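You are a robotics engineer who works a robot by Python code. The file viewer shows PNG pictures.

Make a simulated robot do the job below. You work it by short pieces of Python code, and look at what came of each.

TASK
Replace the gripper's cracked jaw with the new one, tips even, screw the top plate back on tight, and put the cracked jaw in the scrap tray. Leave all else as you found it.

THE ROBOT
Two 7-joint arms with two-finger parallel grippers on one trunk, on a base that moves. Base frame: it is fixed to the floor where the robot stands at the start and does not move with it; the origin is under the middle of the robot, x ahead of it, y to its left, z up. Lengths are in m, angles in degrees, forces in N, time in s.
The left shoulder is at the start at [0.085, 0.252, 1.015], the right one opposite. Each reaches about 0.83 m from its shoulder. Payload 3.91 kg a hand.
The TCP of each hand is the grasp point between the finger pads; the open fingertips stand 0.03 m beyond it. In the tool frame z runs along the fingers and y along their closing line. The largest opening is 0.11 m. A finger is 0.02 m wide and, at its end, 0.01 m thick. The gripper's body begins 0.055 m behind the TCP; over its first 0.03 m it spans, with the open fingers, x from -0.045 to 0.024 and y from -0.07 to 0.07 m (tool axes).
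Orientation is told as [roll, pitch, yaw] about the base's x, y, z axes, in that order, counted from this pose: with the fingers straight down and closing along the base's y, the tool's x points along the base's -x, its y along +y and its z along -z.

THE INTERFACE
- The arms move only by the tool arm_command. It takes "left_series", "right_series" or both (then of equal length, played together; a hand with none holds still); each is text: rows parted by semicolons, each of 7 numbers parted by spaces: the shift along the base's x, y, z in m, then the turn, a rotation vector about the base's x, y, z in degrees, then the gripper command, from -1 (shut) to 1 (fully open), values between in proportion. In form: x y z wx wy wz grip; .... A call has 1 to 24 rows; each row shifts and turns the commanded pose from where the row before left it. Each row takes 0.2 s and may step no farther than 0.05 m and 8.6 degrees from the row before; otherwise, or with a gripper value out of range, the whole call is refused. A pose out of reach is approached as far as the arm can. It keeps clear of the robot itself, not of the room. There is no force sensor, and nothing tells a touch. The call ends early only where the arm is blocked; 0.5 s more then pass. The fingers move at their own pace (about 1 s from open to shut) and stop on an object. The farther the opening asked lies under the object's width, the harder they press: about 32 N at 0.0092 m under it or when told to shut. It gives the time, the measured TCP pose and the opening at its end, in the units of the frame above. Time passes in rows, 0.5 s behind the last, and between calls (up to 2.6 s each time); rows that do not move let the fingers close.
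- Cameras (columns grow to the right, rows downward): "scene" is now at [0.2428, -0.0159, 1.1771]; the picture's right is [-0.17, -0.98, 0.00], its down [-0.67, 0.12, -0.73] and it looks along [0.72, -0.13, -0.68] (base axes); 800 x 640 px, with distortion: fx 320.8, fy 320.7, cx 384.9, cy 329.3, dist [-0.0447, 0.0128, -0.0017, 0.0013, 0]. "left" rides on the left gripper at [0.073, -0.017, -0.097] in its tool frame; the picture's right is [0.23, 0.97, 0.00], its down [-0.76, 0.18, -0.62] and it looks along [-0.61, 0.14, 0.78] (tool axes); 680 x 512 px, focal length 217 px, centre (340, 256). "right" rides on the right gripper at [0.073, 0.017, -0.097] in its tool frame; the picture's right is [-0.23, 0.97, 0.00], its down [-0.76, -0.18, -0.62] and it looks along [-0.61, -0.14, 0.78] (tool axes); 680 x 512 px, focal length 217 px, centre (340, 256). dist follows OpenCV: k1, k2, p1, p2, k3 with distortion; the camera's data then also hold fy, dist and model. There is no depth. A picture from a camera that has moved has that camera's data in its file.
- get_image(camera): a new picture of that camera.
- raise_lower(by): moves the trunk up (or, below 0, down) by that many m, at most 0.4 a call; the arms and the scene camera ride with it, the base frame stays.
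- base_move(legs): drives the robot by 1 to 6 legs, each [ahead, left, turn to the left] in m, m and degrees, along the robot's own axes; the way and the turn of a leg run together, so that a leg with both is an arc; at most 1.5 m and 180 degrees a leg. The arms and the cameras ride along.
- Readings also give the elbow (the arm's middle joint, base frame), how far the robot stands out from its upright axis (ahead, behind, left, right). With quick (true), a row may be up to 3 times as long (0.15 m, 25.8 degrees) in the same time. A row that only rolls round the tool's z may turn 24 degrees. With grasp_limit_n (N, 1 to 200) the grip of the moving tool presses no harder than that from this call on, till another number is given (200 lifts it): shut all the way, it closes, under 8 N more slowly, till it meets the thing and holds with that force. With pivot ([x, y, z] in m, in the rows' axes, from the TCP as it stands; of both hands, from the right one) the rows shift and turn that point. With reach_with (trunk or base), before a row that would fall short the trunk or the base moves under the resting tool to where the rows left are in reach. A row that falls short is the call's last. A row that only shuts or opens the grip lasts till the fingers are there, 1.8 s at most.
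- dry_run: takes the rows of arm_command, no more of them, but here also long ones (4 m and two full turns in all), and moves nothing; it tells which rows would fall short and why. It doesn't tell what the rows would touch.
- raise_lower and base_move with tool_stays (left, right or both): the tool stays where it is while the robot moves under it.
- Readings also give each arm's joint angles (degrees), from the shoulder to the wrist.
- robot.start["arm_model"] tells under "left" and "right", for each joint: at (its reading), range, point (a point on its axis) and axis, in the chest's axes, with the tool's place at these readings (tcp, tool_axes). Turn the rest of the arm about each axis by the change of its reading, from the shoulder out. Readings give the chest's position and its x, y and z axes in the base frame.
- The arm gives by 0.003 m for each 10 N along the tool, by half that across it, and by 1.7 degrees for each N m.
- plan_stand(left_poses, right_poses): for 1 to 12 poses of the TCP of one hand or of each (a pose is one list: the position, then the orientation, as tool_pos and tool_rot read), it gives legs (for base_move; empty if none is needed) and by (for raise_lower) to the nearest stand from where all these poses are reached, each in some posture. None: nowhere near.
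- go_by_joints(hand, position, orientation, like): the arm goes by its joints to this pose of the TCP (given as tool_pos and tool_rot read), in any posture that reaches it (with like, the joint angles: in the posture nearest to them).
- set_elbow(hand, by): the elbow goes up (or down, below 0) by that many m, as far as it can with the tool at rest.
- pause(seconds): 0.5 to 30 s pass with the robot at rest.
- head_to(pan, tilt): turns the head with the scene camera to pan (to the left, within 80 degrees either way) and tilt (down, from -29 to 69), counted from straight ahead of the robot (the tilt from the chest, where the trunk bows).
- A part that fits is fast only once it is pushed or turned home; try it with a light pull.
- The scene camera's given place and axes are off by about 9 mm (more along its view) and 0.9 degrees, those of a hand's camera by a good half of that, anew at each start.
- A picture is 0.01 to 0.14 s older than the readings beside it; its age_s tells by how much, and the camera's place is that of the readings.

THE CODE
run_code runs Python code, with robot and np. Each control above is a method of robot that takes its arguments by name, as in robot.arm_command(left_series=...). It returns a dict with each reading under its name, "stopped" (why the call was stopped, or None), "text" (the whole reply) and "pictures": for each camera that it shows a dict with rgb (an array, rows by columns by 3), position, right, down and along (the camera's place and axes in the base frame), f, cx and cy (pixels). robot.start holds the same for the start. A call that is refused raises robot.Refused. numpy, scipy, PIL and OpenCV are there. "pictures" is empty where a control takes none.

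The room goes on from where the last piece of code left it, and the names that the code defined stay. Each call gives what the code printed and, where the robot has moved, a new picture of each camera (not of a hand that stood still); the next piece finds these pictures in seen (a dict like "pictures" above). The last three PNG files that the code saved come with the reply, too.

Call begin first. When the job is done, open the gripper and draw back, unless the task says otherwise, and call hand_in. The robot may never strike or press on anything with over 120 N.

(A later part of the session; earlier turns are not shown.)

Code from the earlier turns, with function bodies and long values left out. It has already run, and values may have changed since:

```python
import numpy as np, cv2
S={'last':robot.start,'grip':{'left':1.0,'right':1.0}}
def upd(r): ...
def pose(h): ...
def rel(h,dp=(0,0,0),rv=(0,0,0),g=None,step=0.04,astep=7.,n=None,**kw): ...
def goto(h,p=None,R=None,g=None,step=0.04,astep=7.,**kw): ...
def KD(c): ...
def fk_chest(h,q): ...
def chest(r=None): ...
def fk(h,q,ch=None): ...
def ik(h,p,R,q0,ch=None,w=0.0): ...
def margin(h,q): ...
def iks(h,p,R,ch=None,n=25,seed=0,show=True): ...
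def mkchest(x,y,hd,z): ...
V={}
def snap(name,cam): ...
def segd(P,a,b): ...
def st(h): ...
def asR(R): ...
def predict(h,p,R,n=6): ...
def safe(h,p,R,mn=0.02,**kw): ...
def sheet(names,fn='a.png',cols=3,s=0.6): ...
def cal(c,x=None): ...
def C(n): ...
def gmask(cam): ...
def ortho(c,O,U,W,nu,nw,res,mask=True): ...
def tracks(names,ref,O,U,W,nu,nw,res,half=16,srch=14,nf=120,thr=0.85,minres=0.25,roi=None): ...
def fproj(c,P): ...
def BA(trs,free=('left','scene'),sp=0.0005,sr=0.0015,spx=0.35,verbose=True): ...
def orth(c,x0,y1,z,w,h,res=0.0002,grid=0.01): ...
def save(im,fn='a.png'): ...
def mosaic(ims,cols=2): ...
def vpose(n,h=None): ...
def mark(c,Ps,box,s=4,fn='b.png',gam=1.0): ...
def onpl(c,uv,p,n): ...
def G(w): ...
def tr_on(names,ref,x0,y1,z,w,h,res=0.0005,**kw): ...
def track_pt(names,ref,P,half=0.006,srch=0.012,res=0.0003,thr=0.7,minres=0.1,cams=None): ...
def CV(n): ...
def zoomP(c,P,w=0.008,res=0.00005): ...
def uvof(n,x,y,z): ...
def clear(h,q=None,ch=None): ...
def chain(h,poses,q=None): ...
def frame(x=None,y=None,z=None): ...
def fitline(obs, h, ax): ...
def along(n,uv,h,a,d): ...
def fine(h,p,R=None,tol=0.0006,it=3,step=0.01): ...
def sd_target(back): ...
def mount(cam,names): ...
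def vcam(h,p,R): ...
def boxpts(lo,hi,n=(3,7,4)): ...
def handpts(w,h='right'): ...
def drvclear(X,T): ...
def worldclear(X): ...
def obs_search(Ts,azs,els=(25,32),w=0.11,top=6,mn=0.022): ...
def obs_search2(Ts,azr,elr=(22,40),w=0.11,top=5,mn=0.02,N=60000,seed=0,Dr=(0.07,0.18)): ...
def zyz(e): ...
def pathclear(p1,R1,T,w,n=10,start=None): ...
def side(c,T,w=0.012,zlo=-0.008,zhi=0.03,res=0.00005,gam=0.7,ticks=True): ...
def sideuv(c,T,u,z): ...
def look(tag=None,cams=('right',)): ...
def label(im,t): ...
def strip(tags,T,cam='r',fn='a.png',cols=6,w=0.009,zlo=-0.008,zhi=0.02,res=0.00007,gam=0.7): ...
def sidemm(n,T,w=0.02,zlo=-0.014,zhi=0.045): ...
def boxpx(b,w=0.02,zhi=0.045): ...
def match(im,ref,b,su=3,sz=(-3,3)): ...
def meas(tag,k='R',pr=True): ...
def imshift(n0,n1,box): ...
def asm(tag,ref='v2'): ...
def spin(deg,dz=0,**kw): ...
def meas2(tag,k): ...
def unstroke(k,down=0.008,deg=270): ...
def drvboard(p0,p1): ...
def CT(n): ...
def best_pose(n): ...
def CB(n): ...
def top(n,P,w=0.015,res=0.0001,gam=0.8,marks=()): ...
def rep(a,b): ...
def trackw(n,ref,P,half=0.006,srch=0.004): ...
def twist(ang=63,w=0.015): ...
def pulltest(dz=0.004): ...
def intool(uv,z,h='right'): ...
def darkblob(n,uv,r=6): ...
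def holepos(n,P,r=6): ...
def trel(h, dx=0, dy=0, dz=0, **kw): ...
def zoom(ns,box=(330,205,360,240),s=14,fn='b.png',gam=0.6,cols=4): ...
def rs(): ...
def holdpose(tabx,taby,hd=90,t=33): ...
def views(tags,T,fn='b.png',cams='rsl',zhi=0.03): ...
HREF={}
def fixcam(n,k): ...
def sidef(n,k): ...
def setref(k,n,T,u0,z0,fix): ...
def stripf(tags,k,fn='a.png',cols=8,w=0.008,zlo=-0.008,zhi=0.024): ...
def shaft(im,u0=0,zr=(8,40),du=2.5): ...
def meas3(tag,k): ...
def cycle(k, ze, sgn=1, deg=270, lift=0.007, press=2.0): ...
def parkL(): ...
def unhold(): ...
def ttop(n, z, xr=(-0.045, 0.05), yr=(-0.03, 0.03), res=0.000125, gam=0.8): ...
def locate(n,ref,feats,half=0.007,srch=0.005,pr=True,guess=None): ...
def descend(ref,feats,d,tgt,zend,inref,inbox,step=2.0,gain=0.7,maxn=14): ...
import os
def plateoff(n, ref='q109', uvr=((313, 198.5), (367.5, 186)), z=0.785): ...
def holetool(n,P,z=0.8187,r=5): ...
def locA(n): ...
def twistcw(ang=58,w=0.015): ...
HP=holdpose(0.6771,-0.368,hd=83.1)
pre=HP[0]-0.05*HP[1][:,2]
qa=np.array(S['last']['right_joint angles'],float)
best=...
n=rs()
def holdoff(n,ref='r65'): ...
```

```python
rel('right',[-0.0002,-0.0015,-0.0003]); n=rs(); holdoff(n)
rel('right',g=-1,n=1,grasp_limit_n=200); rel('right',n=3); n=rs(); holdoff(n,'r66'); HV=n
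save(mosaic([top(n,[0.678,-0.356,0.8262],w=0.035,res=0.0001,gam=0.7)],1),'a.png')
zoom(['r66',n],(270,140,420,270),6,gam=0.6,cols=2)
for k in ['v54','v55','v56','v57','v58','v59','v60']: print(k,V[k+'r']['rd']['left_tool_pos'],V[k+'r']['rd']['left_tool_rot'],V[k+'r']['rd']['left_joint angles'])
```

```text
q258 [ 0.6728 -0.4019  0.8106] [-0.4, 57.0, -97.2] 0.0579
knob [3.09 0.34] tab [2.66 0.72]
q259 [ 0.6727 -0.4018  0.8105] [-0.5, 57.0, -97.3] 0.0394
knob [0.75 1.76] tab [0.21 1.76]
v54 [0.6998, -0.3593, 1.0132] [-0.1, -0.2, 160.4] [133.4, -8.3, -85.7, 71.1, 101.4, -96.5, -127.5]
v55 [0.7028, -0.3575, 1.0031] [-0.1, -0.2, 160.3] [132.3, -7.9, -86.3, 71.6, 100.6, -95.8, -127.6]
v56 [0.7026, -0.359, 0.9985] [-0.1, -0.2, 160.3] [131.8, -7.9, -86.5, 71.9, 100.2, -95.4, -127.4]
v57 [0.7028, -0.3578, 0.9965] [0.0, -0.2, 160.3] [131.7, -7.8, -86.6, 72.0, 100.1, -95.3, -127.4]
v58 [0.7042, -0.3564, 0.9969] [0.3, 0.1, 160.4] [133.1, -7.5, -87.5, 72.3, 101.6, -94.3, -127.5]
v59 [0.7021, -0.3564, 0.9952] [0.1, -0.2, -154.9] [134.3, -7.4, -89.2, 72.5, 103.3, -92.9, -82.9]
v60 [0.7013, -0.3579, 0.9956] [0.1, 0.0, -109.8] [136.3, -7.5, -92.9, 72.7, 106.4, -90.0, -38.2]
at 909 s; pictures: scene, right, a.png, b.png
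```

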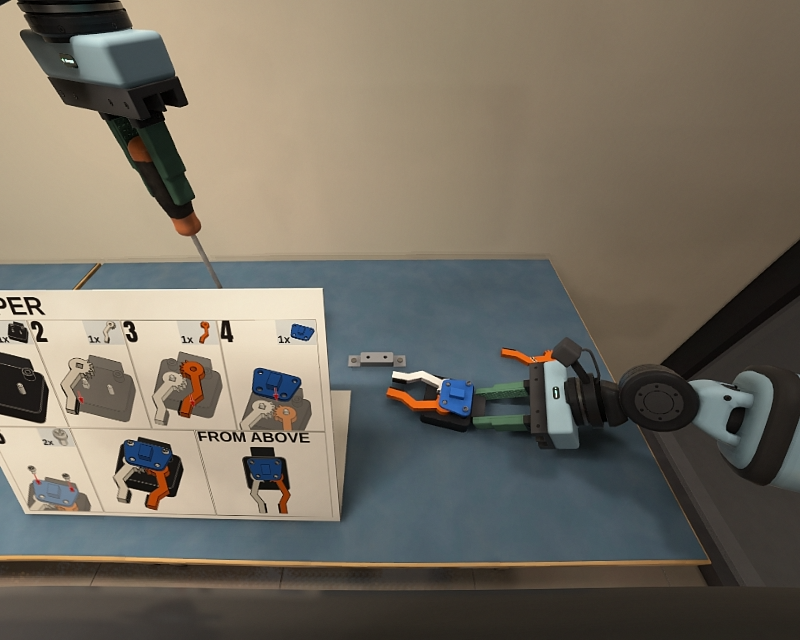

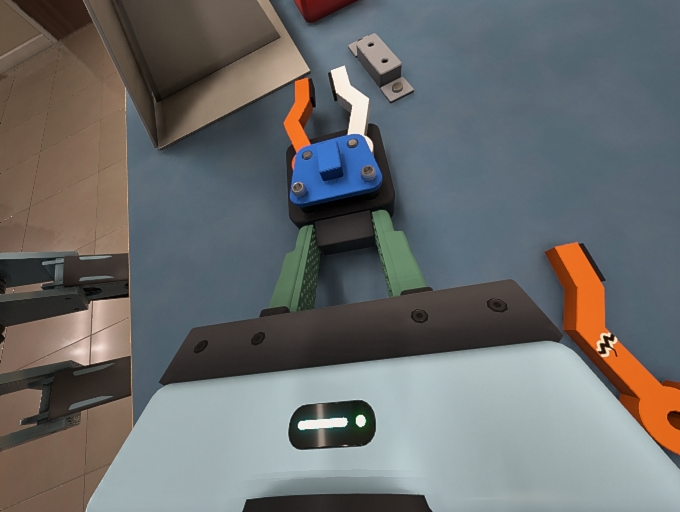

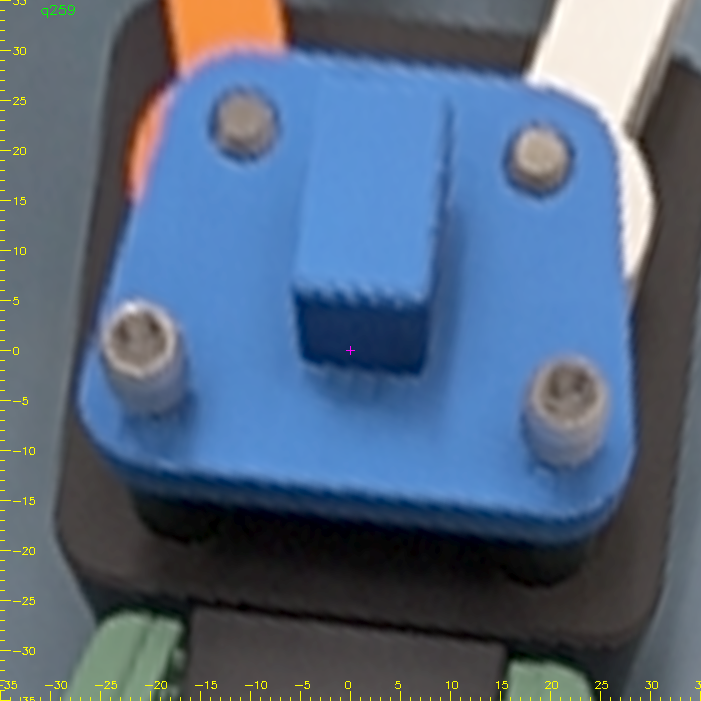

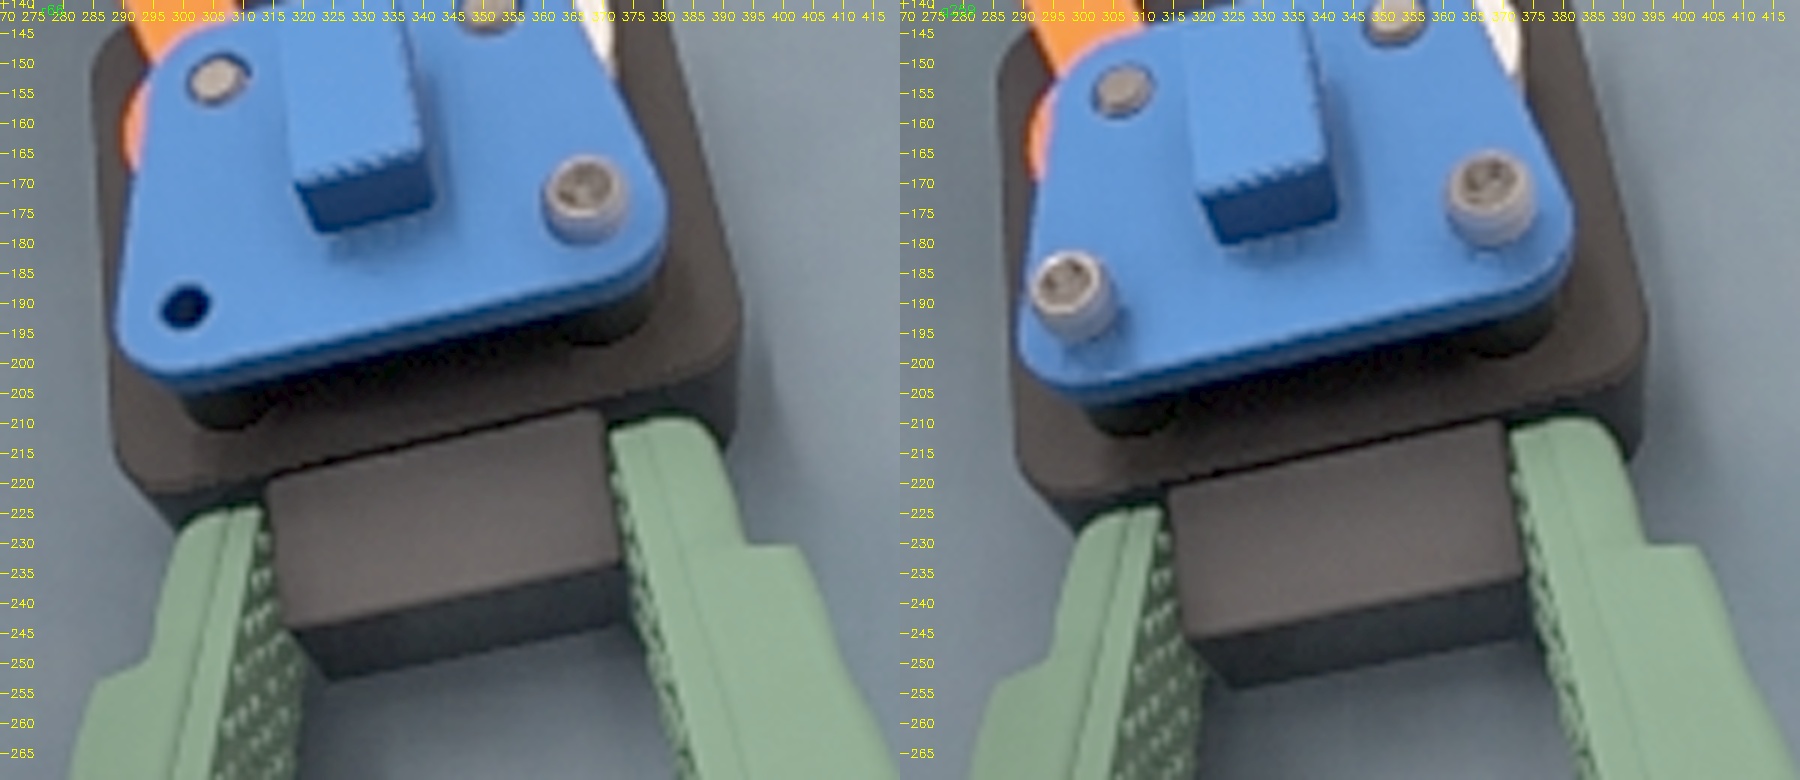

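```python
for i in range(61,79):
    k='v%dr'%i; print(k,V[k]['rd']['left_tool_pos'],V[k]['rd']['left_tool_rot'])
for pp in ([0.73,-0.25,1.11],[0.70,-0.3597,1.06]):
    assert drvboard(pose('left')[0],pp)>0.03; assert safe('left',pp,[0,0,-20],step=0.03)
spin(90); st('left')
assert safe('left',[0.70,-0.3597,1.016],[0,0,70],step=0.01); st('left')
SB2=np.array([0.700,-0.3600,0.8232]); SA2=np.array([0.657,-0.3547,0.8232])
t=look(cams=('right','scene','left')); views([t],SB2)
```

```text
v61r [0.7012, -0.358, 0.9957] [0.0, 0.0, -19.6]
v62r [0.7018, -0.3568, 0.9962] [0.1, 0.2, 70.2]
v63r [0.7029, -0.3563, 1.0006] [0.1, 0.2, 160.0]
v64r [0.7029, -0.3576, 0.9975] [0.2, 0.1, 160.2]
v65r [0.7021, -0.3578, 0.9973] [0.0, 0.2, 70.0]
v66r [0.7022, -0.3581, 0.9994] [0.0, 0.1, 160.3]
v67r [0.7009, -0.3575, 0.9968] [0.1, 0.2, 160.2]
v68r [0.7016, -0.3576, 0.9978] [0.0, 0.1, 70.5]
v69r [0.7005, -0.3566, 0.9986] [0.2, -0.1, 160.1]
v70r [0.7007, -0.3558, 0.9965] [0.4, 0.1, 160.3]
v71r [0.7012, -0.3569, 0.9974] [-0.1, 0.0, 70.4]
v72r [0.7013, -0.3567, 1.0038] [0.0, -0.1, 160.2]
v73r [0.7002, -0.3579, 0.9959] [-0.2, 0.3, 160.4]
v74r [0.7008, -0.3586, 0.9974] [-0.2, -0.2, 70.4]
v75r [0.7002, -0.3583, 1.0062] [0.0, 0.0, 160.5]
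v76r [0.7008, -0.3572, 0.998] [0.2, 0.0, 160.4]
v77r [0.7019, -0.3581, 0.9984] [-0.1, -0.1, 70.1]
v78r [0.702, -0.3578, 1.0067] [-0.1, 0.0, 70.1]
left [0.7004, -0.3562, 1.0615] [0.2, 0.2, 70.2] 0.0289 q [148.8, -8.9, -99.1, 67.6, 121.3, -89.0, 135.8] elb [0.5542, -0.0882, 1.2422] {'up': 0.147, 'fore': 0.135, 'wr': 0.177, 'body': 0.134, 'fing': 0.144, 'cam': 0.255, 'tab': 0.347}
left [0.6995, -0.3588, 1.0143] [-0.1, -0.1, 70.0] 0.0289 q [146.1, -8.8, -102.3, 71.7, 119.1, -83.6, 137.9] elb [0.5595, -0.0835, 1.2244] {'up': 0.129, 'fore': 0.106, 'wr': 0.157, 'body': 0.117, 'fing': 0.145, 'cam': 0.241, 'tab': 0.3}
at 917 s; pictures: scene, left, b.png
```

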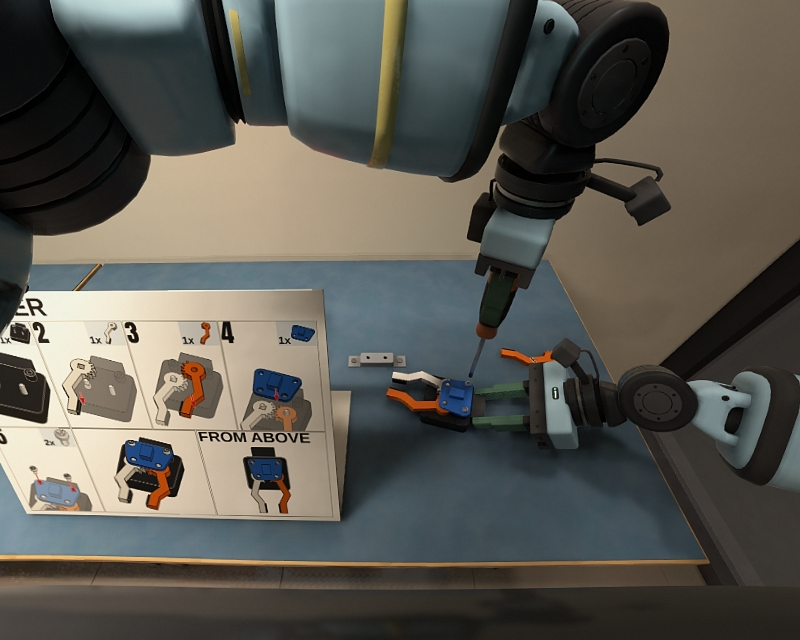

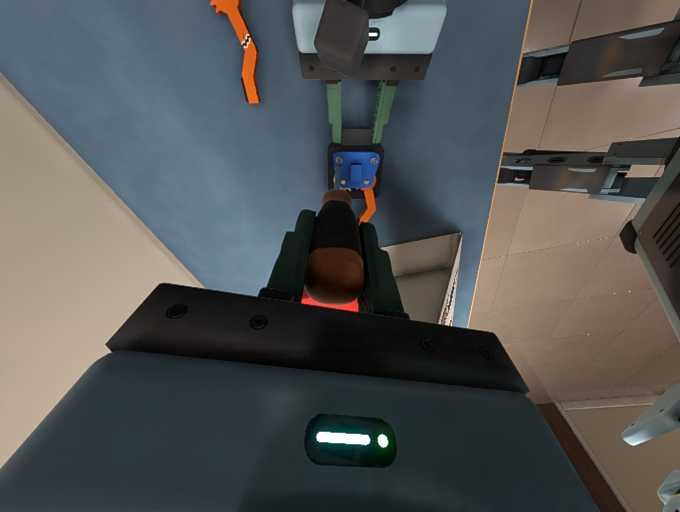

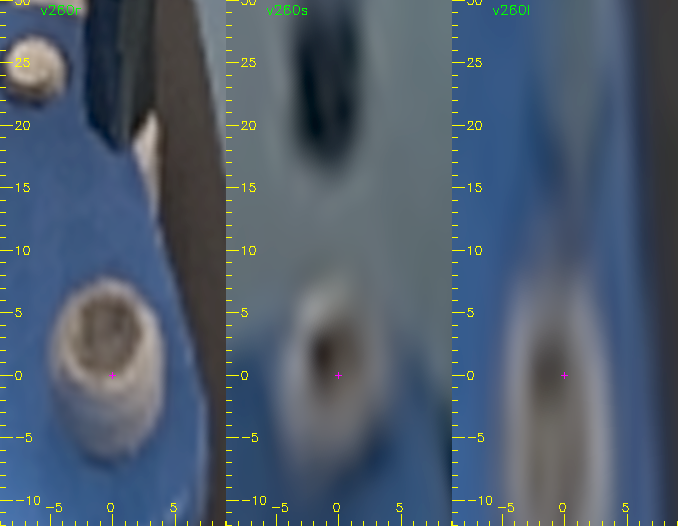

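```python
def meas3(tag,k):
    r=HREF[k]; im=sidef(tag+'r',k); dk,sk=match(im,r['ref'],r['fix'],su=2.5,sz=(-4,4)); u0,z0=r['u0'],r['z0']
    sh=shaft(im,u0=u0+dk[0],zr=(z0+r.get('lo',6)+dk[1],z0+r.get('hi',21)+dk[1]))-dk
    rd=V[tag+'r']['rd']
    print(tag,'bit u %.1f z %.1f | fix'%(sh[0]-u0,sh[1]-z0),dk.round(1),sk,'| tcp',rd['left_tool_pos'],rd['left_tool_rot'],'Ryaw',rd['right_tool_rot'][2])
    return dict(u=sh[0]-u0,z=sh[1]-z0,fix=dk,sk=sk,tz=rd['left_tool_pos'][2])
for k in ['v55','v56','v57','v58','v59','v60','v61','v62','v65','v68','v71','v74','v76','v77']: meas3(k,'B')
rel('left',[-0.0009,-0.0002,-0.009],step=0.003); t=look(cams=('right','scene','left')); meas3(t,'B'); views([t],SB2)
```

```text
v55 bit u 1.3 z 17.2 | fix [0. 0.] 1.0 | tcp [0.7028, -0.3575, 1.0031] [-0.1, -0.2, 160.3] Ryaw -90.1
v56 bit u 1.5 z 12.1 | fix [0. 0.] 1.0 | tcp [0.7026, -0.359, 0.9985] [-0.1, -0.2, 160.3] Ryaw -90.1
v57 bit u 0.1 z 10.2 | fix [0. 0.] 1.0 | tcp [0.7028, -0.3578, 0.9965] [0.0, -0.2, 160.3] Ryaw -90.1
v58 bit u -0.1 z 10.0 | fix [0.1 0. ] 1.0 | tcp [0.7042, -0.3564, 0.9969] [0.3, 0.1, 160.4] Ryaw -90.2
v59 bit u -0.3 z 9.0 | fix [ 0.1 -0.1] 0.99 | tcp [0.7021, -0.3564, 0.9952] [0.1, -0.2, -154.9] Ryaw -89.9
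v60 bit u -0.1 z 9.0 | fix [ 0.1 -0.1] 0.99 | tcp [0.7013, -0.3579, 0.9956] [0.1, 0.0, -109.8] Ryaw -89.9
v61 bit u -0.2 z 9.2 | fix [0.1 0. ] 0.99 | tcp [0.7012, -0.358, 0.9957] [0.0, 0.0, -19.6] Ryaw -89.9
v62 bit u -0.2 z 9.4 | fix [0.2 0. ] 0.96 | tcp [0.7018, -0.3568, 0.9962] [0.1, 0.2, 70.2] Ryaw -90.0
v65 bit u -0.2 z 10.0 | fix [0.2 0.1] 0.96 | tcp [0.7021, -0.3578, 0.9973] [0.0, 0.2, 70.0] Ryaw -90.1
v68 bit u -0.2 z 10.5 | fix [0.2 0. ] 0.96 | tcp [0.7016, -0.3576, 0.9978] [0.0, 0.1, 70.5] Ryaw -89.9
v71 bit u -0.4 z 11.0 | fix [0.3 0.2] 0.94 | tcp [0.7012, -0.3569, 0.9974] [-0.1, 0.0, 70.4] Ryaw -89.8
v74 bit u -0.3 z 11.5 | fix [0.3 0.3] 0.95 | tcp [0.7008, -0.3586, 0.9974] [-0.2, -0.2, 70.4] Ryaw -89.8
v76 bit u 1.2 z 11.6 | fix [0.  0.5] 0.99 | tcp [0.7008, -0.3572, 0.998] [0.2, 0.0, 160.4] Ryaw -89.9
v77 bit u -0.2 z 12.1 | fix [0.3 0.4] 0.95 | tcp [0.7019, -0.3581, 0.9984] [-0.1, -0.1, 70.1] Ryaw -89.9
v261 bit u -0.7 z 20.0 | fix [ 0.3 -1.6] 0.97 | tcp [0.6982, -0.3589, 1.0062] [-0.1, -0.1, 70.0] Ryaw -97.3
at 918 s; pictures: scene, left, b.png
```

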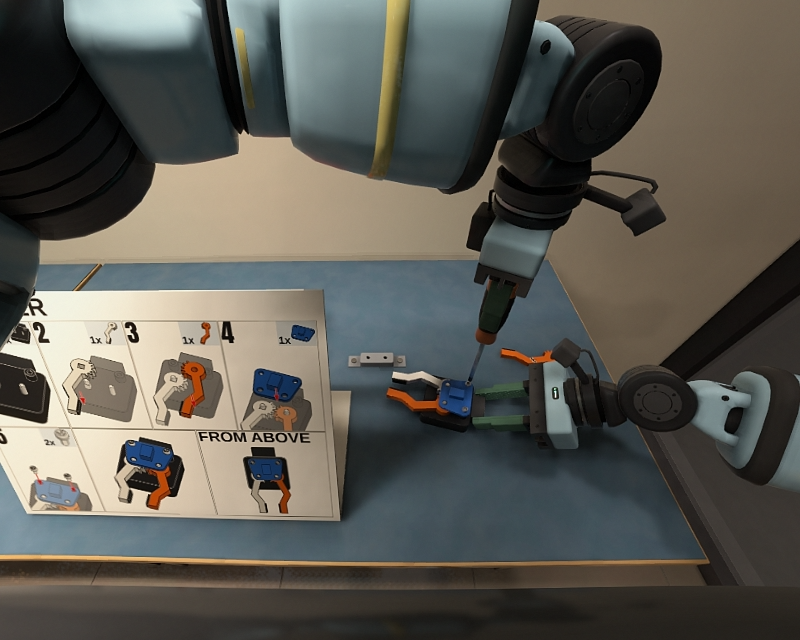

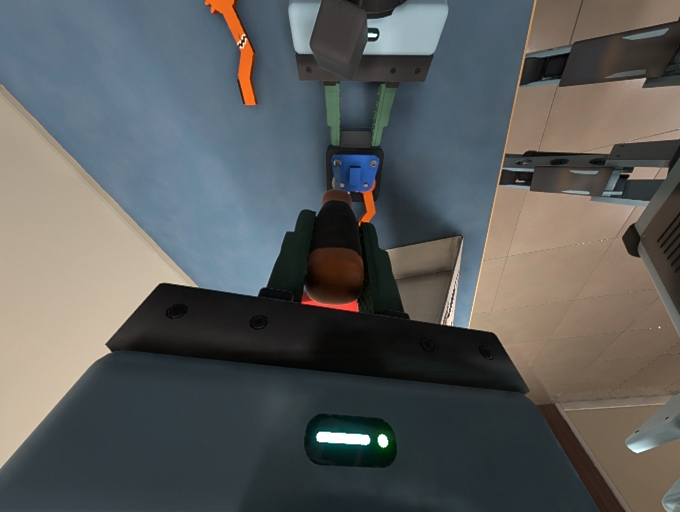

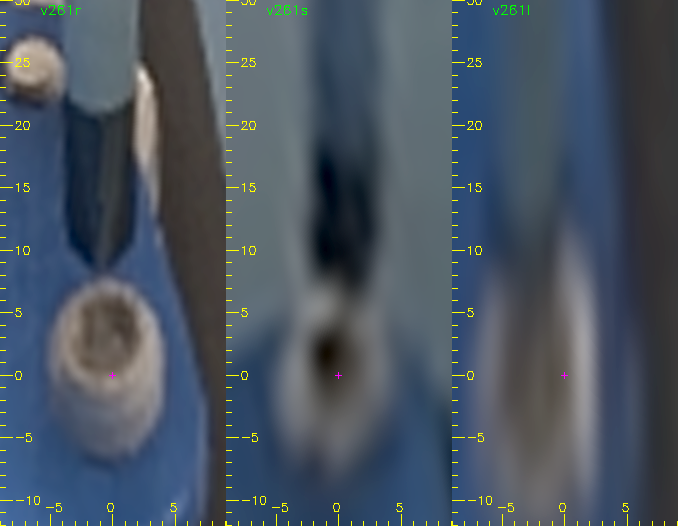

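```python
rel('left',[0.0003,0.0004,-0.005],step=0.002); t0=look(); m=meas3(t0,'B'); TL=[t0]
rel('left',[0,0,-(m['z']-12.25+1.2)/1000],step=0.002); t1=look(); m=meas3(t1,'B'); TL.append(t1)
if 11.3<m['z']<14 and abs(m['u'])<1.2:
    for i in range(2):
        spin(-45,dz=-0.0001); t2=look(); m=meas3(t2,'B'); TL.append(t2)
stripf(TL,'B')
```

```text
v262 bit u -0.4 z 15.5 | fix [ 0.3 -1.5] 0.97 | tcp [0.6988, -0.3598, 1.0038] [-0.1, -0.1, 70.0] Ryaw -97.3
v263 bit u -0.1 z 12.3 | fix [ 0.3 -1.5] 0.97 | tcp [0.6988, -0.3596, 0.9993] [-0.1, -0.2, 70.0] Ryaw -97.2
v264 bit u -0.0 z 11.2 | fix [ 0.2 -1.5] 0.99 | tcp [0.699, -0.3596, 0.9972] [-0.2, -0.1, 25.0] Ryaw -97.3
v265 bit u -0.0 z 11.1 | fix [ 0.2 -1.5] 0.99 | tcp [0.7001, -0.3607, 0.9984] [0.0, -0.2, -20.0] Ryaw -97.3
at 923 s; pictures: scene, left, a.png
```

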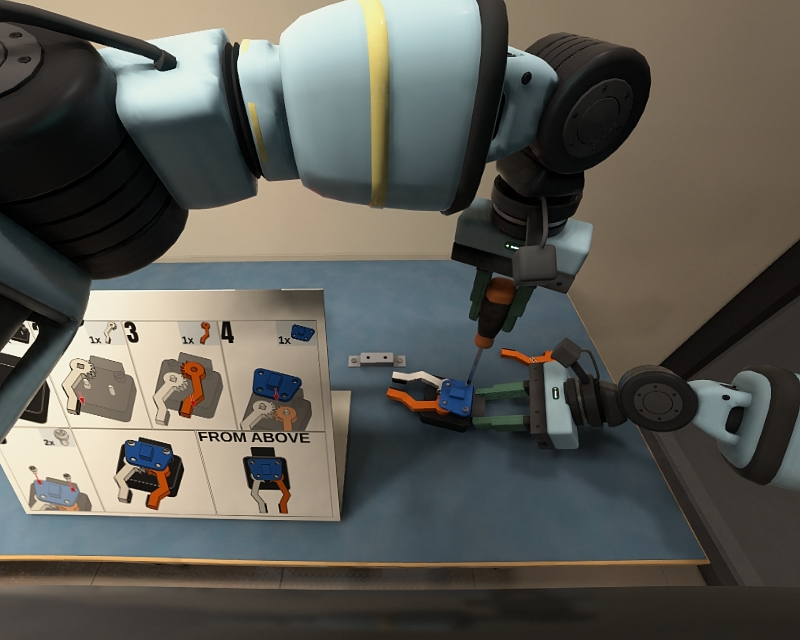

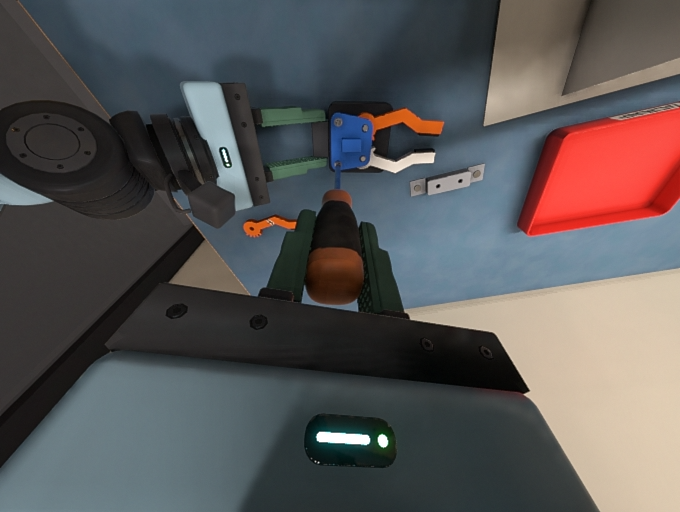

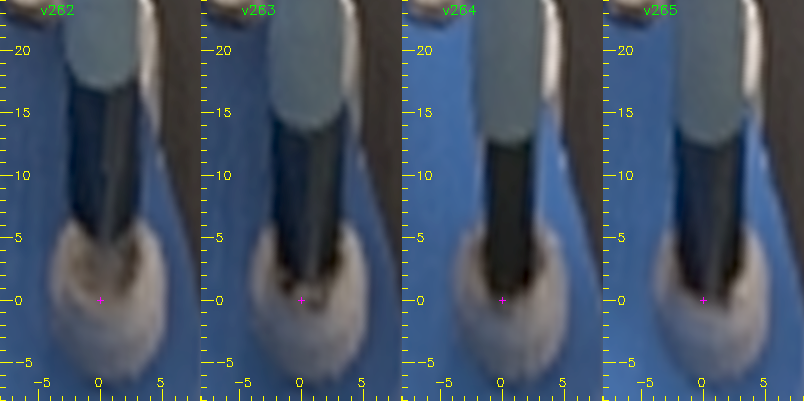

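```python
spin(-180,dz=-0.0006); t=look(); m=meas3(t,'B'); TL=[t]; ze=m['z']; st('left')
for i in range(2):
    c=clear('left')
    if min(c['up'],c['fore'])<0.04: upd(robot.set_elbow(hand='left',by=0.04))
    z2,ts=cycle('B',ze,sgn=-1,lift=0.008); TL+=ts; st('left')
    if z2 is None or z2<9.75: break
    ze=z2
stripf(TL,'B')
```

```text
v266 bit u -0.0 z 10.6 | fix [ 0.2 -1.5] 0.99 | tcp [0.7006, -0.3607, 0.998] [0.1, -0.3, 159.7] Ryaw -97.1
left [0.7006, -0.3607, 0.998] [0.1, -0.3, 159.7] 0.0289 q [130.7, -8.2, -84.5, 72.2, 98.5, -97.0, -127.3] elb [0.5862, -0.077, 1.1466] {'up': 0.048, 'fore': 0.043, 'wr': 0.152, 'body': 0.108, 'fing': 0.135, 'cam': 0.211, 'tab': 0.283}
v267 bit u -0.1 z 18.0 | fix [ 0.2 -1.6] 0.97 | tcp [0.6997, -0.3613, 1.0052] [-0.1, 0.1, 70.1] Ryaw -97.0
v268 bit u -0.2 z 10.5 | fix [ 0.3 -1.5] 0.97 | tcp [0.6976, -0.3611, 0.9964] [-0.3, -0.1, 69.9] Ryaw -96.9
v269 bit u 0.1 z 9.9 | fix [ 0.2 -1.5] 0.99 | tcp [0.6991, -0.3598, 0.9963] [-0.2, 0.1, 159.7] Ryaw -96.9
left [0.6991, -0.3598, 0.9963] [-0.2, 0.1, 159.7] 0.0289 q [128.9, -8.0, -84.9, 72.9, 97.2, -96.3, -126.9] elb [0.5865, -0.0767, 1.1492] {'up': 0.05, 'fore': 0.045, 'wr': 0.151, 'body': 0.107, 'fing': 0.134, 'cam': 0.21, 'tab': 0.282}
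v270 bit u 0.1 z 17.4 | fix [ 0.3 -1.5] 0.97 | tcp [0.7002, -0.3587, 1.0035] [-0.2, 0.0, 70.0] Ryaw -96.9
v271 bit u -0.1 z 10.0 | fix [ 0.3 -1.5] 0.96 | tcp [0.6994, -0.3604, 0.9972] [-0.3, -0.2, 69.9] Ryaw -96.7
v272 bit u -0.0 z 9.1 | fix [ 0.4 -1.3] 0.99 | tcp [0.6982, -0.3588, 0.9974] [0.0, 0.3, 159.6] Ryaw -96.6
left [0.6982, -0.3588, 0.9974] [0.0, 0.3, 159.6] 0.0289 q [128.1, -7.7, -84.8, 73.5, 96.5, -96.0, -126.8] elb [0.5823, -0.0741, 1.152] {'up': 0.052, 'fore': 0.047, 'wr': 0.15, 'body': 0.106, 'fing': 0.133, 'cam': 0.209, 'tab': 0.283}
at 961 s; pictures: scene, left, a.png
```

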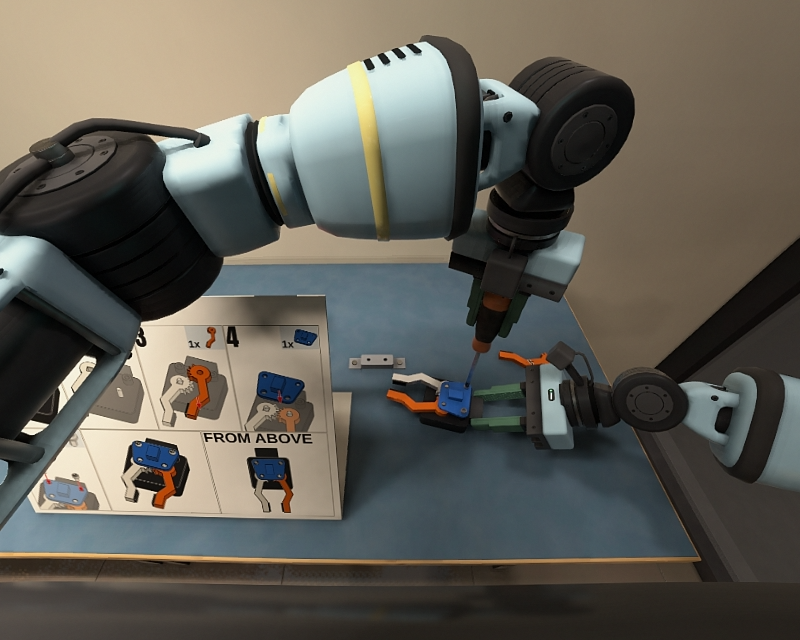

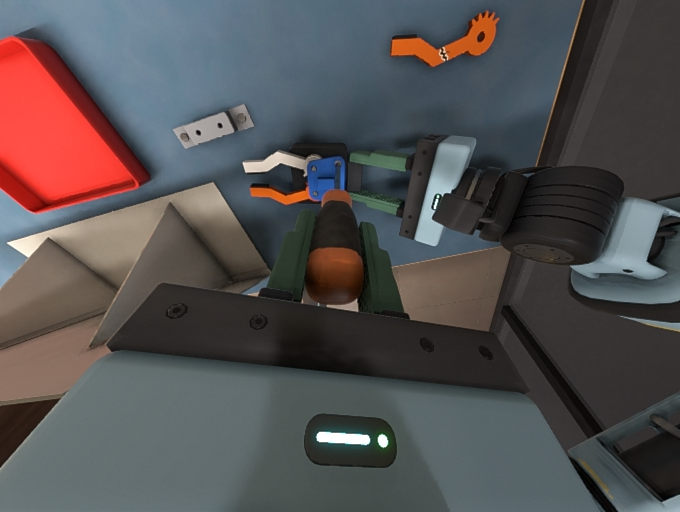

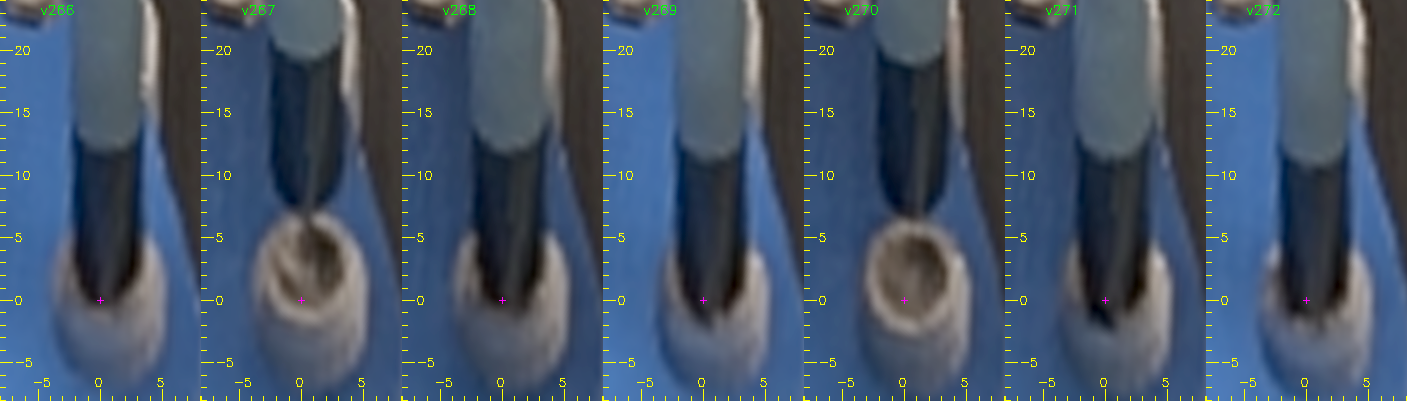

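```python
rel('left',[0,0,0.009],step=0.002); spin(270); t0=look(); m0=meas3(t0,'B')
save(mosaic([label(side(fixcam(k,'B'),HREF['B']['T'],w=0.012,zlo=-0.016,zhi=0.012,res=0.00005),k) for k in ['v54r','v63r',t0+'r']],3),'a.png')
```

```text
v273 bit u -1.1 z 16.3 | fix [ 0.5 -1.2] 0.97 | tcp [0.699, -0.3585, 1.0027] [0.0, 0.0, 69.7] Ryaw -96.7
at 970 s; pictures: scene, left, a.png
```

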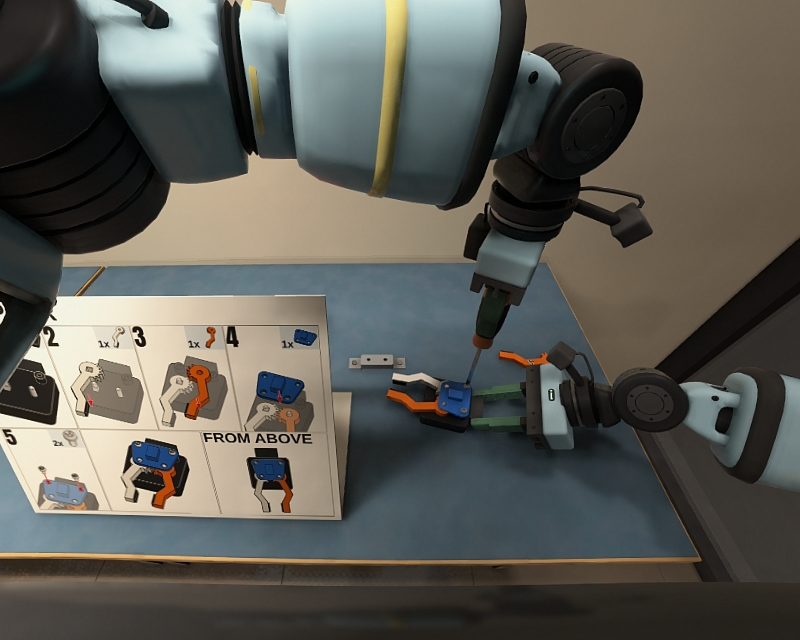

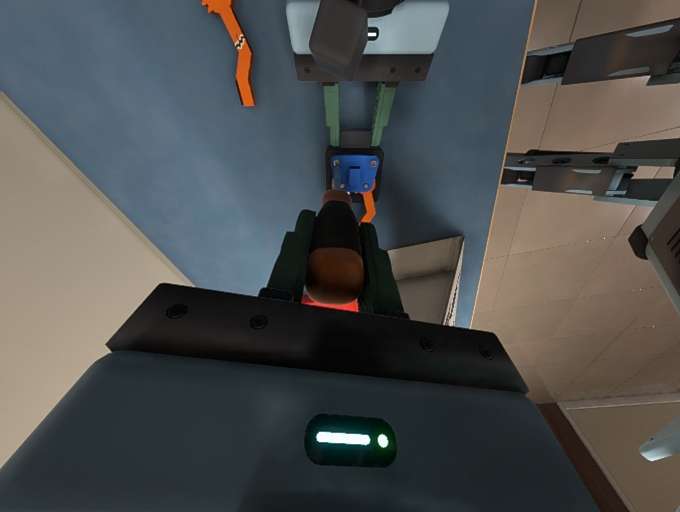

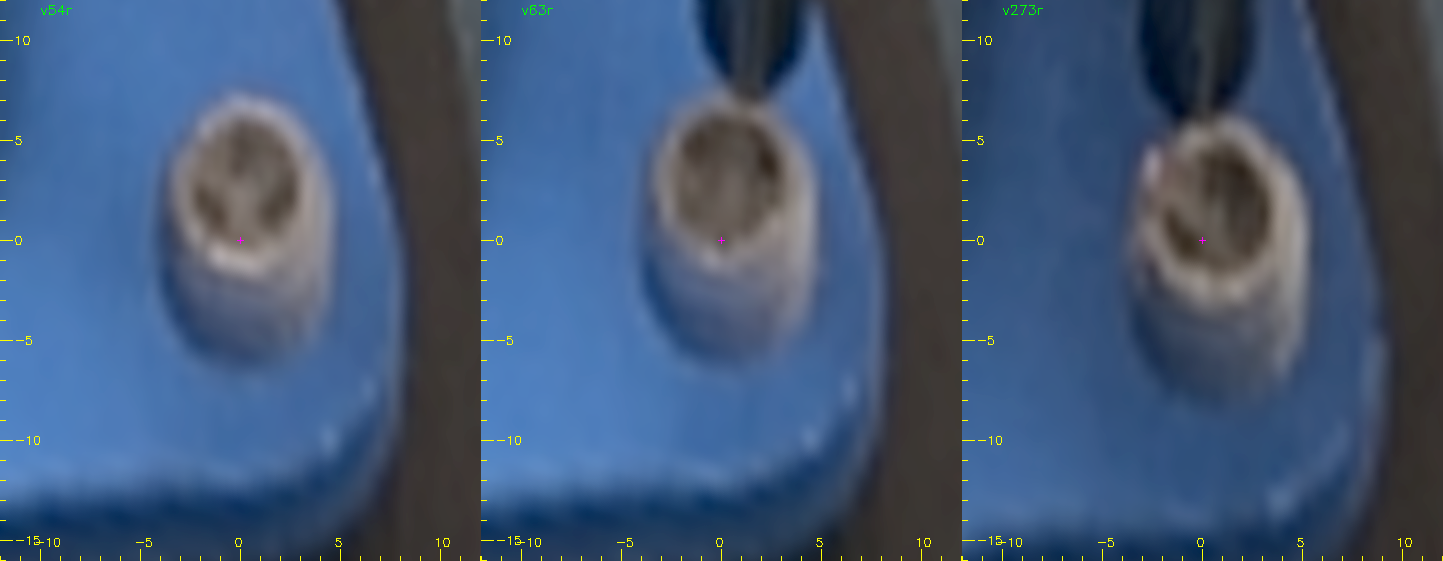

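```python
def tq(tag,ref):
    h=imshift(ref+'r',tag+'r',(348,32,416,102)); a=imshift(ref+'r',tag+'r',(286,135,345,168)); j=imshift(ref+'r',tag+'r',(283,76,320,135))
    b=imshift(ref+'r',tag+'r',(286,195,385,222))
    print('      holder',h,'plate front',a,'rear',b,'jaw',j); return h,a
def steps(k,ref,nst,deg=30,stop=1.2):
    out=[]; z0=None
    for i in range(nst):
        spin(-deg,dz=-0.0008*deg/360); t=look(); m=meas3(t,k); h,a=tq(t,ref); out.append(t)
        z0=m['z'] if z0 is None else min(z0,m['z'])
        if h is None or a is None or np.abs(h).max()>stop*2 or np.abs(a).max()>stop or m['z']>z0+0.5: print('resistance'); break
    return out
rel('left',[0.0005,0,-(m0['z']-9.2+3.0)/1000],step=0.002); tr=look(); meas3(tr,'B'); TL=[tr]
TL+=steps('B',tr,9)
stripf(TL,'B',cols=10,zhi=0.016)
```

```text
v274 bit u -0.3 z 9.0 | fix [ 0.6 -1.2] 0.97 | tcp [0.6998, -0.3596, 0.9964] [-0.2, -0.2, 70.1] Ryaw -96.7
v275 bit u -0.1 z 8.9 | fix [ 0.5 -1.2] 0.98 | tcp [0.6995, -0.3599, 0.9964] [-0.2, -0.3, 39.9] Ryaw -96.7
      holder [-0.11 -0.06] plate front [ 0.05 -0.04] rear [-0.15 -0.13] jaw [0.05 0.04]
v276 bit u -0.3 z 8.9 | fix [ 0.5 -1.3] 0.98 | tcp [0.6988, -0.3606, 0.9953] [-0.1, -0.2, 10.1] Ryaw -96.7
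      holder [ 0.11 -0.07] plate front [ 0.08 -0.01] rear [-0.16 -0.17] jaw [ 0.08 -0.03]
v277 bit u -0.2 z 8.7 | fix [ 0.5 -1.2] 0.98 | tcp [0.6987, -0.3606, 0.995] [0.0, -0.4, -20.3] Ryaw -96.7
      holder [-0.26 -0.11] plate front [0.09 0.01] rear [-0.14 -0.17] jaw [ 0.02 -0.09]
v278 bit u -0.3 z 8.7 | fix [ 0.6 -1.2] 0.98 | tcp [0.7, -0.3595, 0.9967] [-0.2, -0.2, -49.8] Ryaw -96.7
      holder [ 0.27 -0.13] plate front [ 0.08 -0.01] rear [-0.15 -0.12] jaw [-0.01 -0.07]
v279 bit u -0.3 z 8.6 | fix [ 0.6 -1.2] 0.97 | tcp [0.7001, -0.3591, 0.9966] [-0.1, -0.2, -79.9] Ryaw -96.7
      holder [ 0.3  -0.13] plate front [ 0.14 -0.05] rear [-0.13 -0.1 ] jaw [ 0.11 -0.13]
v280 bit u 0.0 z 8.6 | fix [ 0.5 -1.3] 0.98 | tcp [0.7, -0.3595, 0.9965] [-0.1, -0.1, -110.2] Ryaw -96.7
      holder [ 0.3  -0.17] plate front [ 0.04 -0.25] rear [-0.15 -0.02] jaw [ 0.37 -0.18]
v281 bit u -0.0 z 8.7 | fix [ 0.4 -1.5] 0.99 | tcp [0.7, -0.3595, 0.9965] [-0.1, -0.2, -140.1] Ryaw -96.7
      holder [ 0.31 -0.1 ] plate front [ 0.02 -0.43] rear [-0.2  -0.11] jaw [ 0.39 -0.11]
v282 bit u -0.1 z 8.8 | fix [ 0.4 -1.6] 0.99 | tcp [0.6997, -0.3595, 0.9964] [0.0, -0.1, -170.4] Ryaw -96.7
      holder [ 0.11 -0.1 ] plate front [-0.01 -0.56] rear [-0.14 -0.08] jaw [ 0.51 -0.17]
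v283 bit u -0.0 z 8.7 | fix [ 0.4 -1.5] 0.99 | tcp [0.7002, -0.3595, 0.9949] [-0.1, 0.1, 160.1] Ryaw -96.8
      holder [-0.06 -0.08] plate front [-0.   -0.47] rear [-0.1  -0.05] jaw [ 0.47 -0.17]
at 982 s; pictures: scene, left
```

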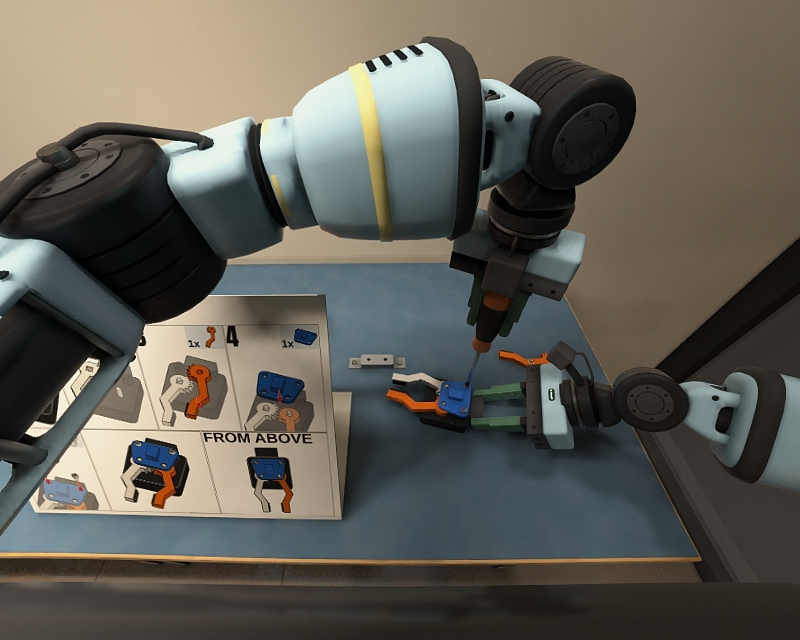

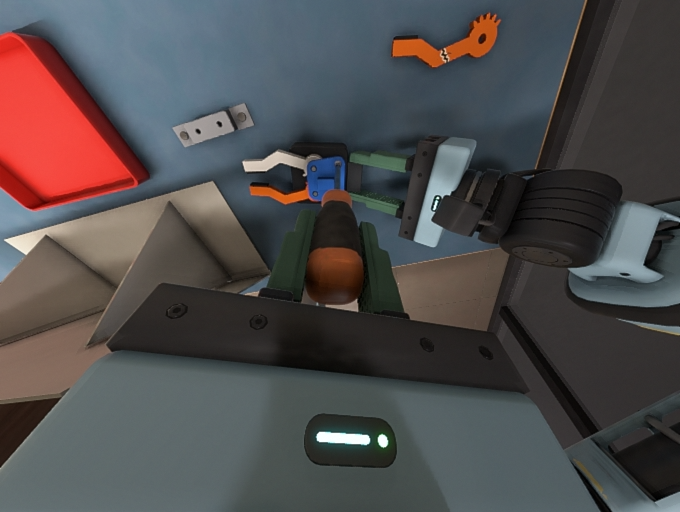

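View /tmp/a.png

```text
The path /tmp/a.png does not exist. Please provide a valid path.
```

```python
print(os.getcwd())
save(mosaic([label(side(fixcam(t+'r','B'),HREF['B']['T'],w=0.007,zlo=-0.010,zhi=0.014,res=0.00005,gam=0.5),t) for t in TL],5),'c.png')
```

```text
/workdir/runs/start0
at 982 s; pictures: c.png
```

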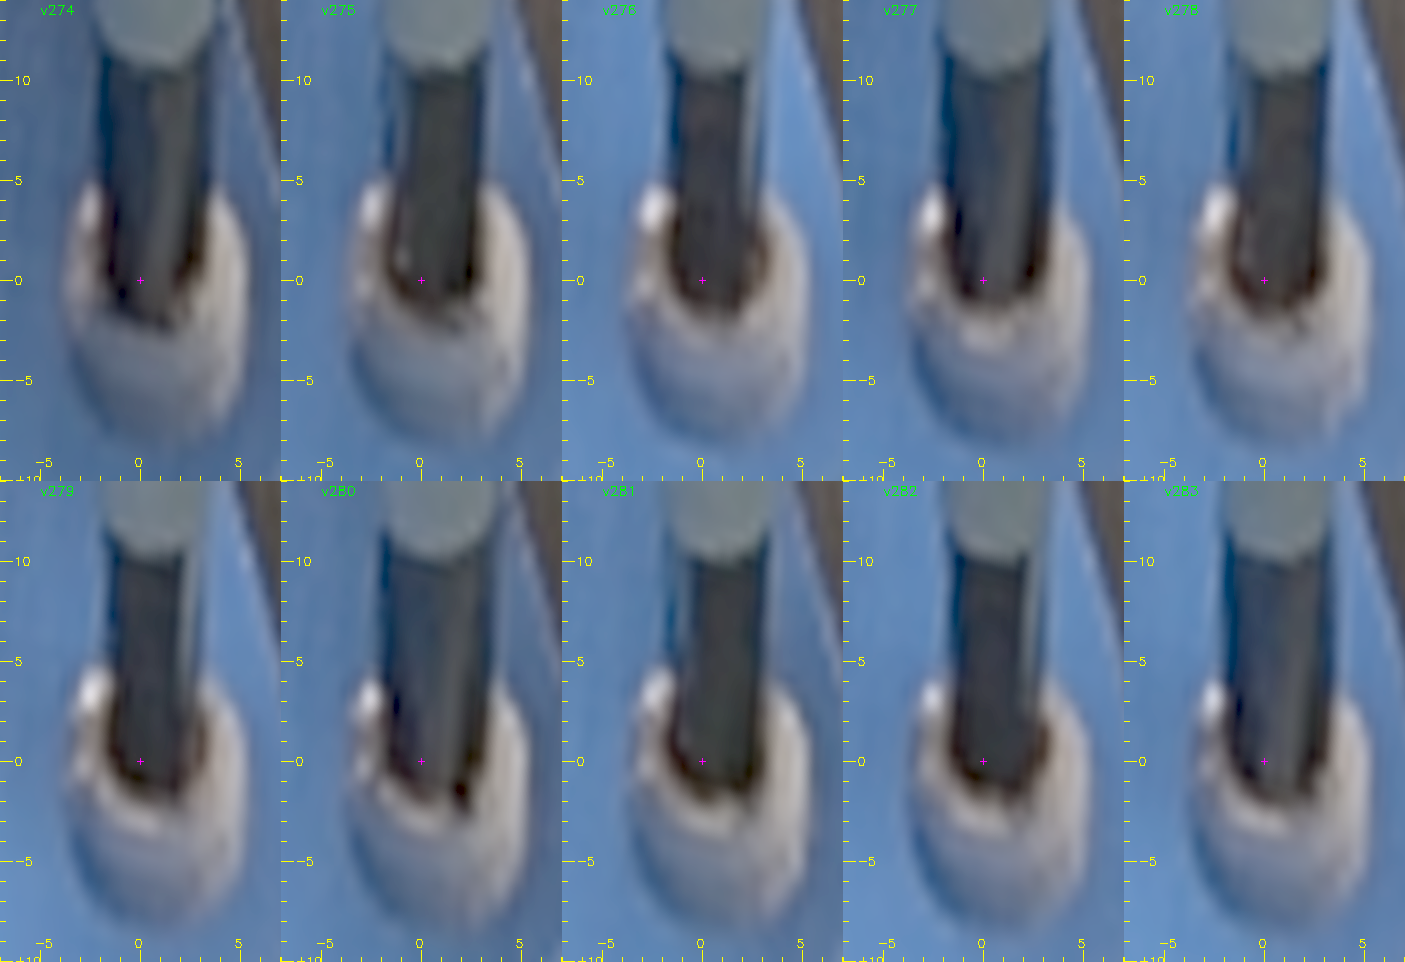

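```python
rel('left',[0,0,0.009],step=0.002); spin(270); t0=look(); m0=meas3(t0,'B'); tq(t0,tr)
rel('left',[-np.clip(m0['u'],-1,1)*0.0005,0,-(m0['z']-8.7+3.0)/1000],step=0.002); tr2=look(); meas3(tr2,'B'); TL=[t0,tr2]; tq(tr2,tr)
TL+=steps('B',tr2,8,deg=15,stop=0.9)
save(mosaic([label(side(fixcam(t+'r','B'),HREF['B']['T'],w=0.007,zlo=-0.010,zhi=0.014,res=0.00005,gam=0.5),t) for t in TL],5),'c.png')
```

```text
v284 bit u 0.2 z 15.4 | fix [ 0.4 -1.5] 0.96 | tcp [0.6998, -0.3602, 1.0026] [-0.1, 0.0, 70.0] Ryaw -96.7
      holder [0.55 0.44] plate front [-0.08 -0.36] rear [-0.04  0.11] jaw [0.56 0.56]
v285 bit u -0.1 z 8.7 | fix [ 0.5 -1.5] 0.96 | tcp [0.7003, -0.3592, 0.9958] [-0.1, 0.0, 69.9] Ryaw -96.7
      holder [0.2  0.26] plate front [-0.05 -0.36] rear [-0.01  0.11] jaw [0.5  0.39]
v286 bit u -0.1 z 8.7 | fix [ 0.5 -1.5] 0.97 | tcp [0.701, -0.3591, 0.9948] [0.0, 0.1, 54.9] Ryaw -96.8
      holder [ 0.13 -0.06] plate front [ 0.05 -0.03] rear [-0.01 -0.06] jaw [0.   0.07]
v287 bit u -0.2 z 8.6 | fix [ 0.5 -1.4] 0.98 | tcp [0.7011, -0.3591, 0.9956] [-0.2, -0.1, 40.0] Ryaw -96.8
      holder [-0.22 -0.01] plate front [ 0.02 -0.04] rear [-0.11 -0.17] jaw [0.04 0.06]
v288 bit u -0.1 z 8.6 | fix [ 0.5 -1.4] 0.98 | tcp [0.7007, -0.3593, 0.9955] [-0.2, -0.4, 25.0] Ryaw -96.9
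      holder [-0.43 -0.04] plate front [ 0.01 -0.  ] rear [-0.14 -0.17] jaw [ 0.04 -0.02]
v289 bit u -0.3 z 8.6 | fix [ 0.5 -1.4] 0.98 | tcp [0.7012, -0.3594, 0.9955] [-0.1, -0.2, 10.0] Ryaw -96.9
      holder [-0.23 -0.04] plate front [ 0.03 -0.11] rear [-0.2  -0.25] jaw [ 0.08 -0.  ]
v290 bit u -0.2 z 8.3 | fix [ 0.5 -1.1] 0.98 | tcp [0.7012, -0.3595, 0.9955] [-0.1, -0.1, -4.9] Ryaw -96.9
      holder [-0.34  0.08] plate front [ 0.01 -0.12] rear [-0.17 -0.34] jaw [0.   0.09]
v291 bit u -0.1 z 8.4 | fix [ 0.5 -1.2] 0.99 | tcp [0.7008, -0.3608, 0.9957] [-0.3, 0.0, -19.7] Ryaw -96.9
      holder [-0.01 -0.17] plate front [ 0.04 -0.14] rear [-0.16 -0.33] jaw [ 0.05 -0.15]
v292 bit u -0.2 z 8.3 | fix [ 0.6 -1.1] 0.98 | tcp [0.7003, -0.361, 0.9957] [-0.2, -0.2, -34.8] Ryaw -96.9
      holder [-0.32 -0.  ] plate front [ 0.02 -0.13] rear [-0.04 -0.3 ] jaw [ 0.01 -0.03]
v293 bit u -0.3 z 8.2 | fix [ 0.6 -1. ] 0.98 | tcp [0.7003, -0.361, 0.9957] [-0.1, -0.4, -49.6] Ryaw -97.0
      holder [-0.39 -0.03] plate front [-0.05 -0.23] rear [-0.04 -0.35] jaw [-0.01 -0.05]
at 998 s; pictures: scene, left, c.png
```

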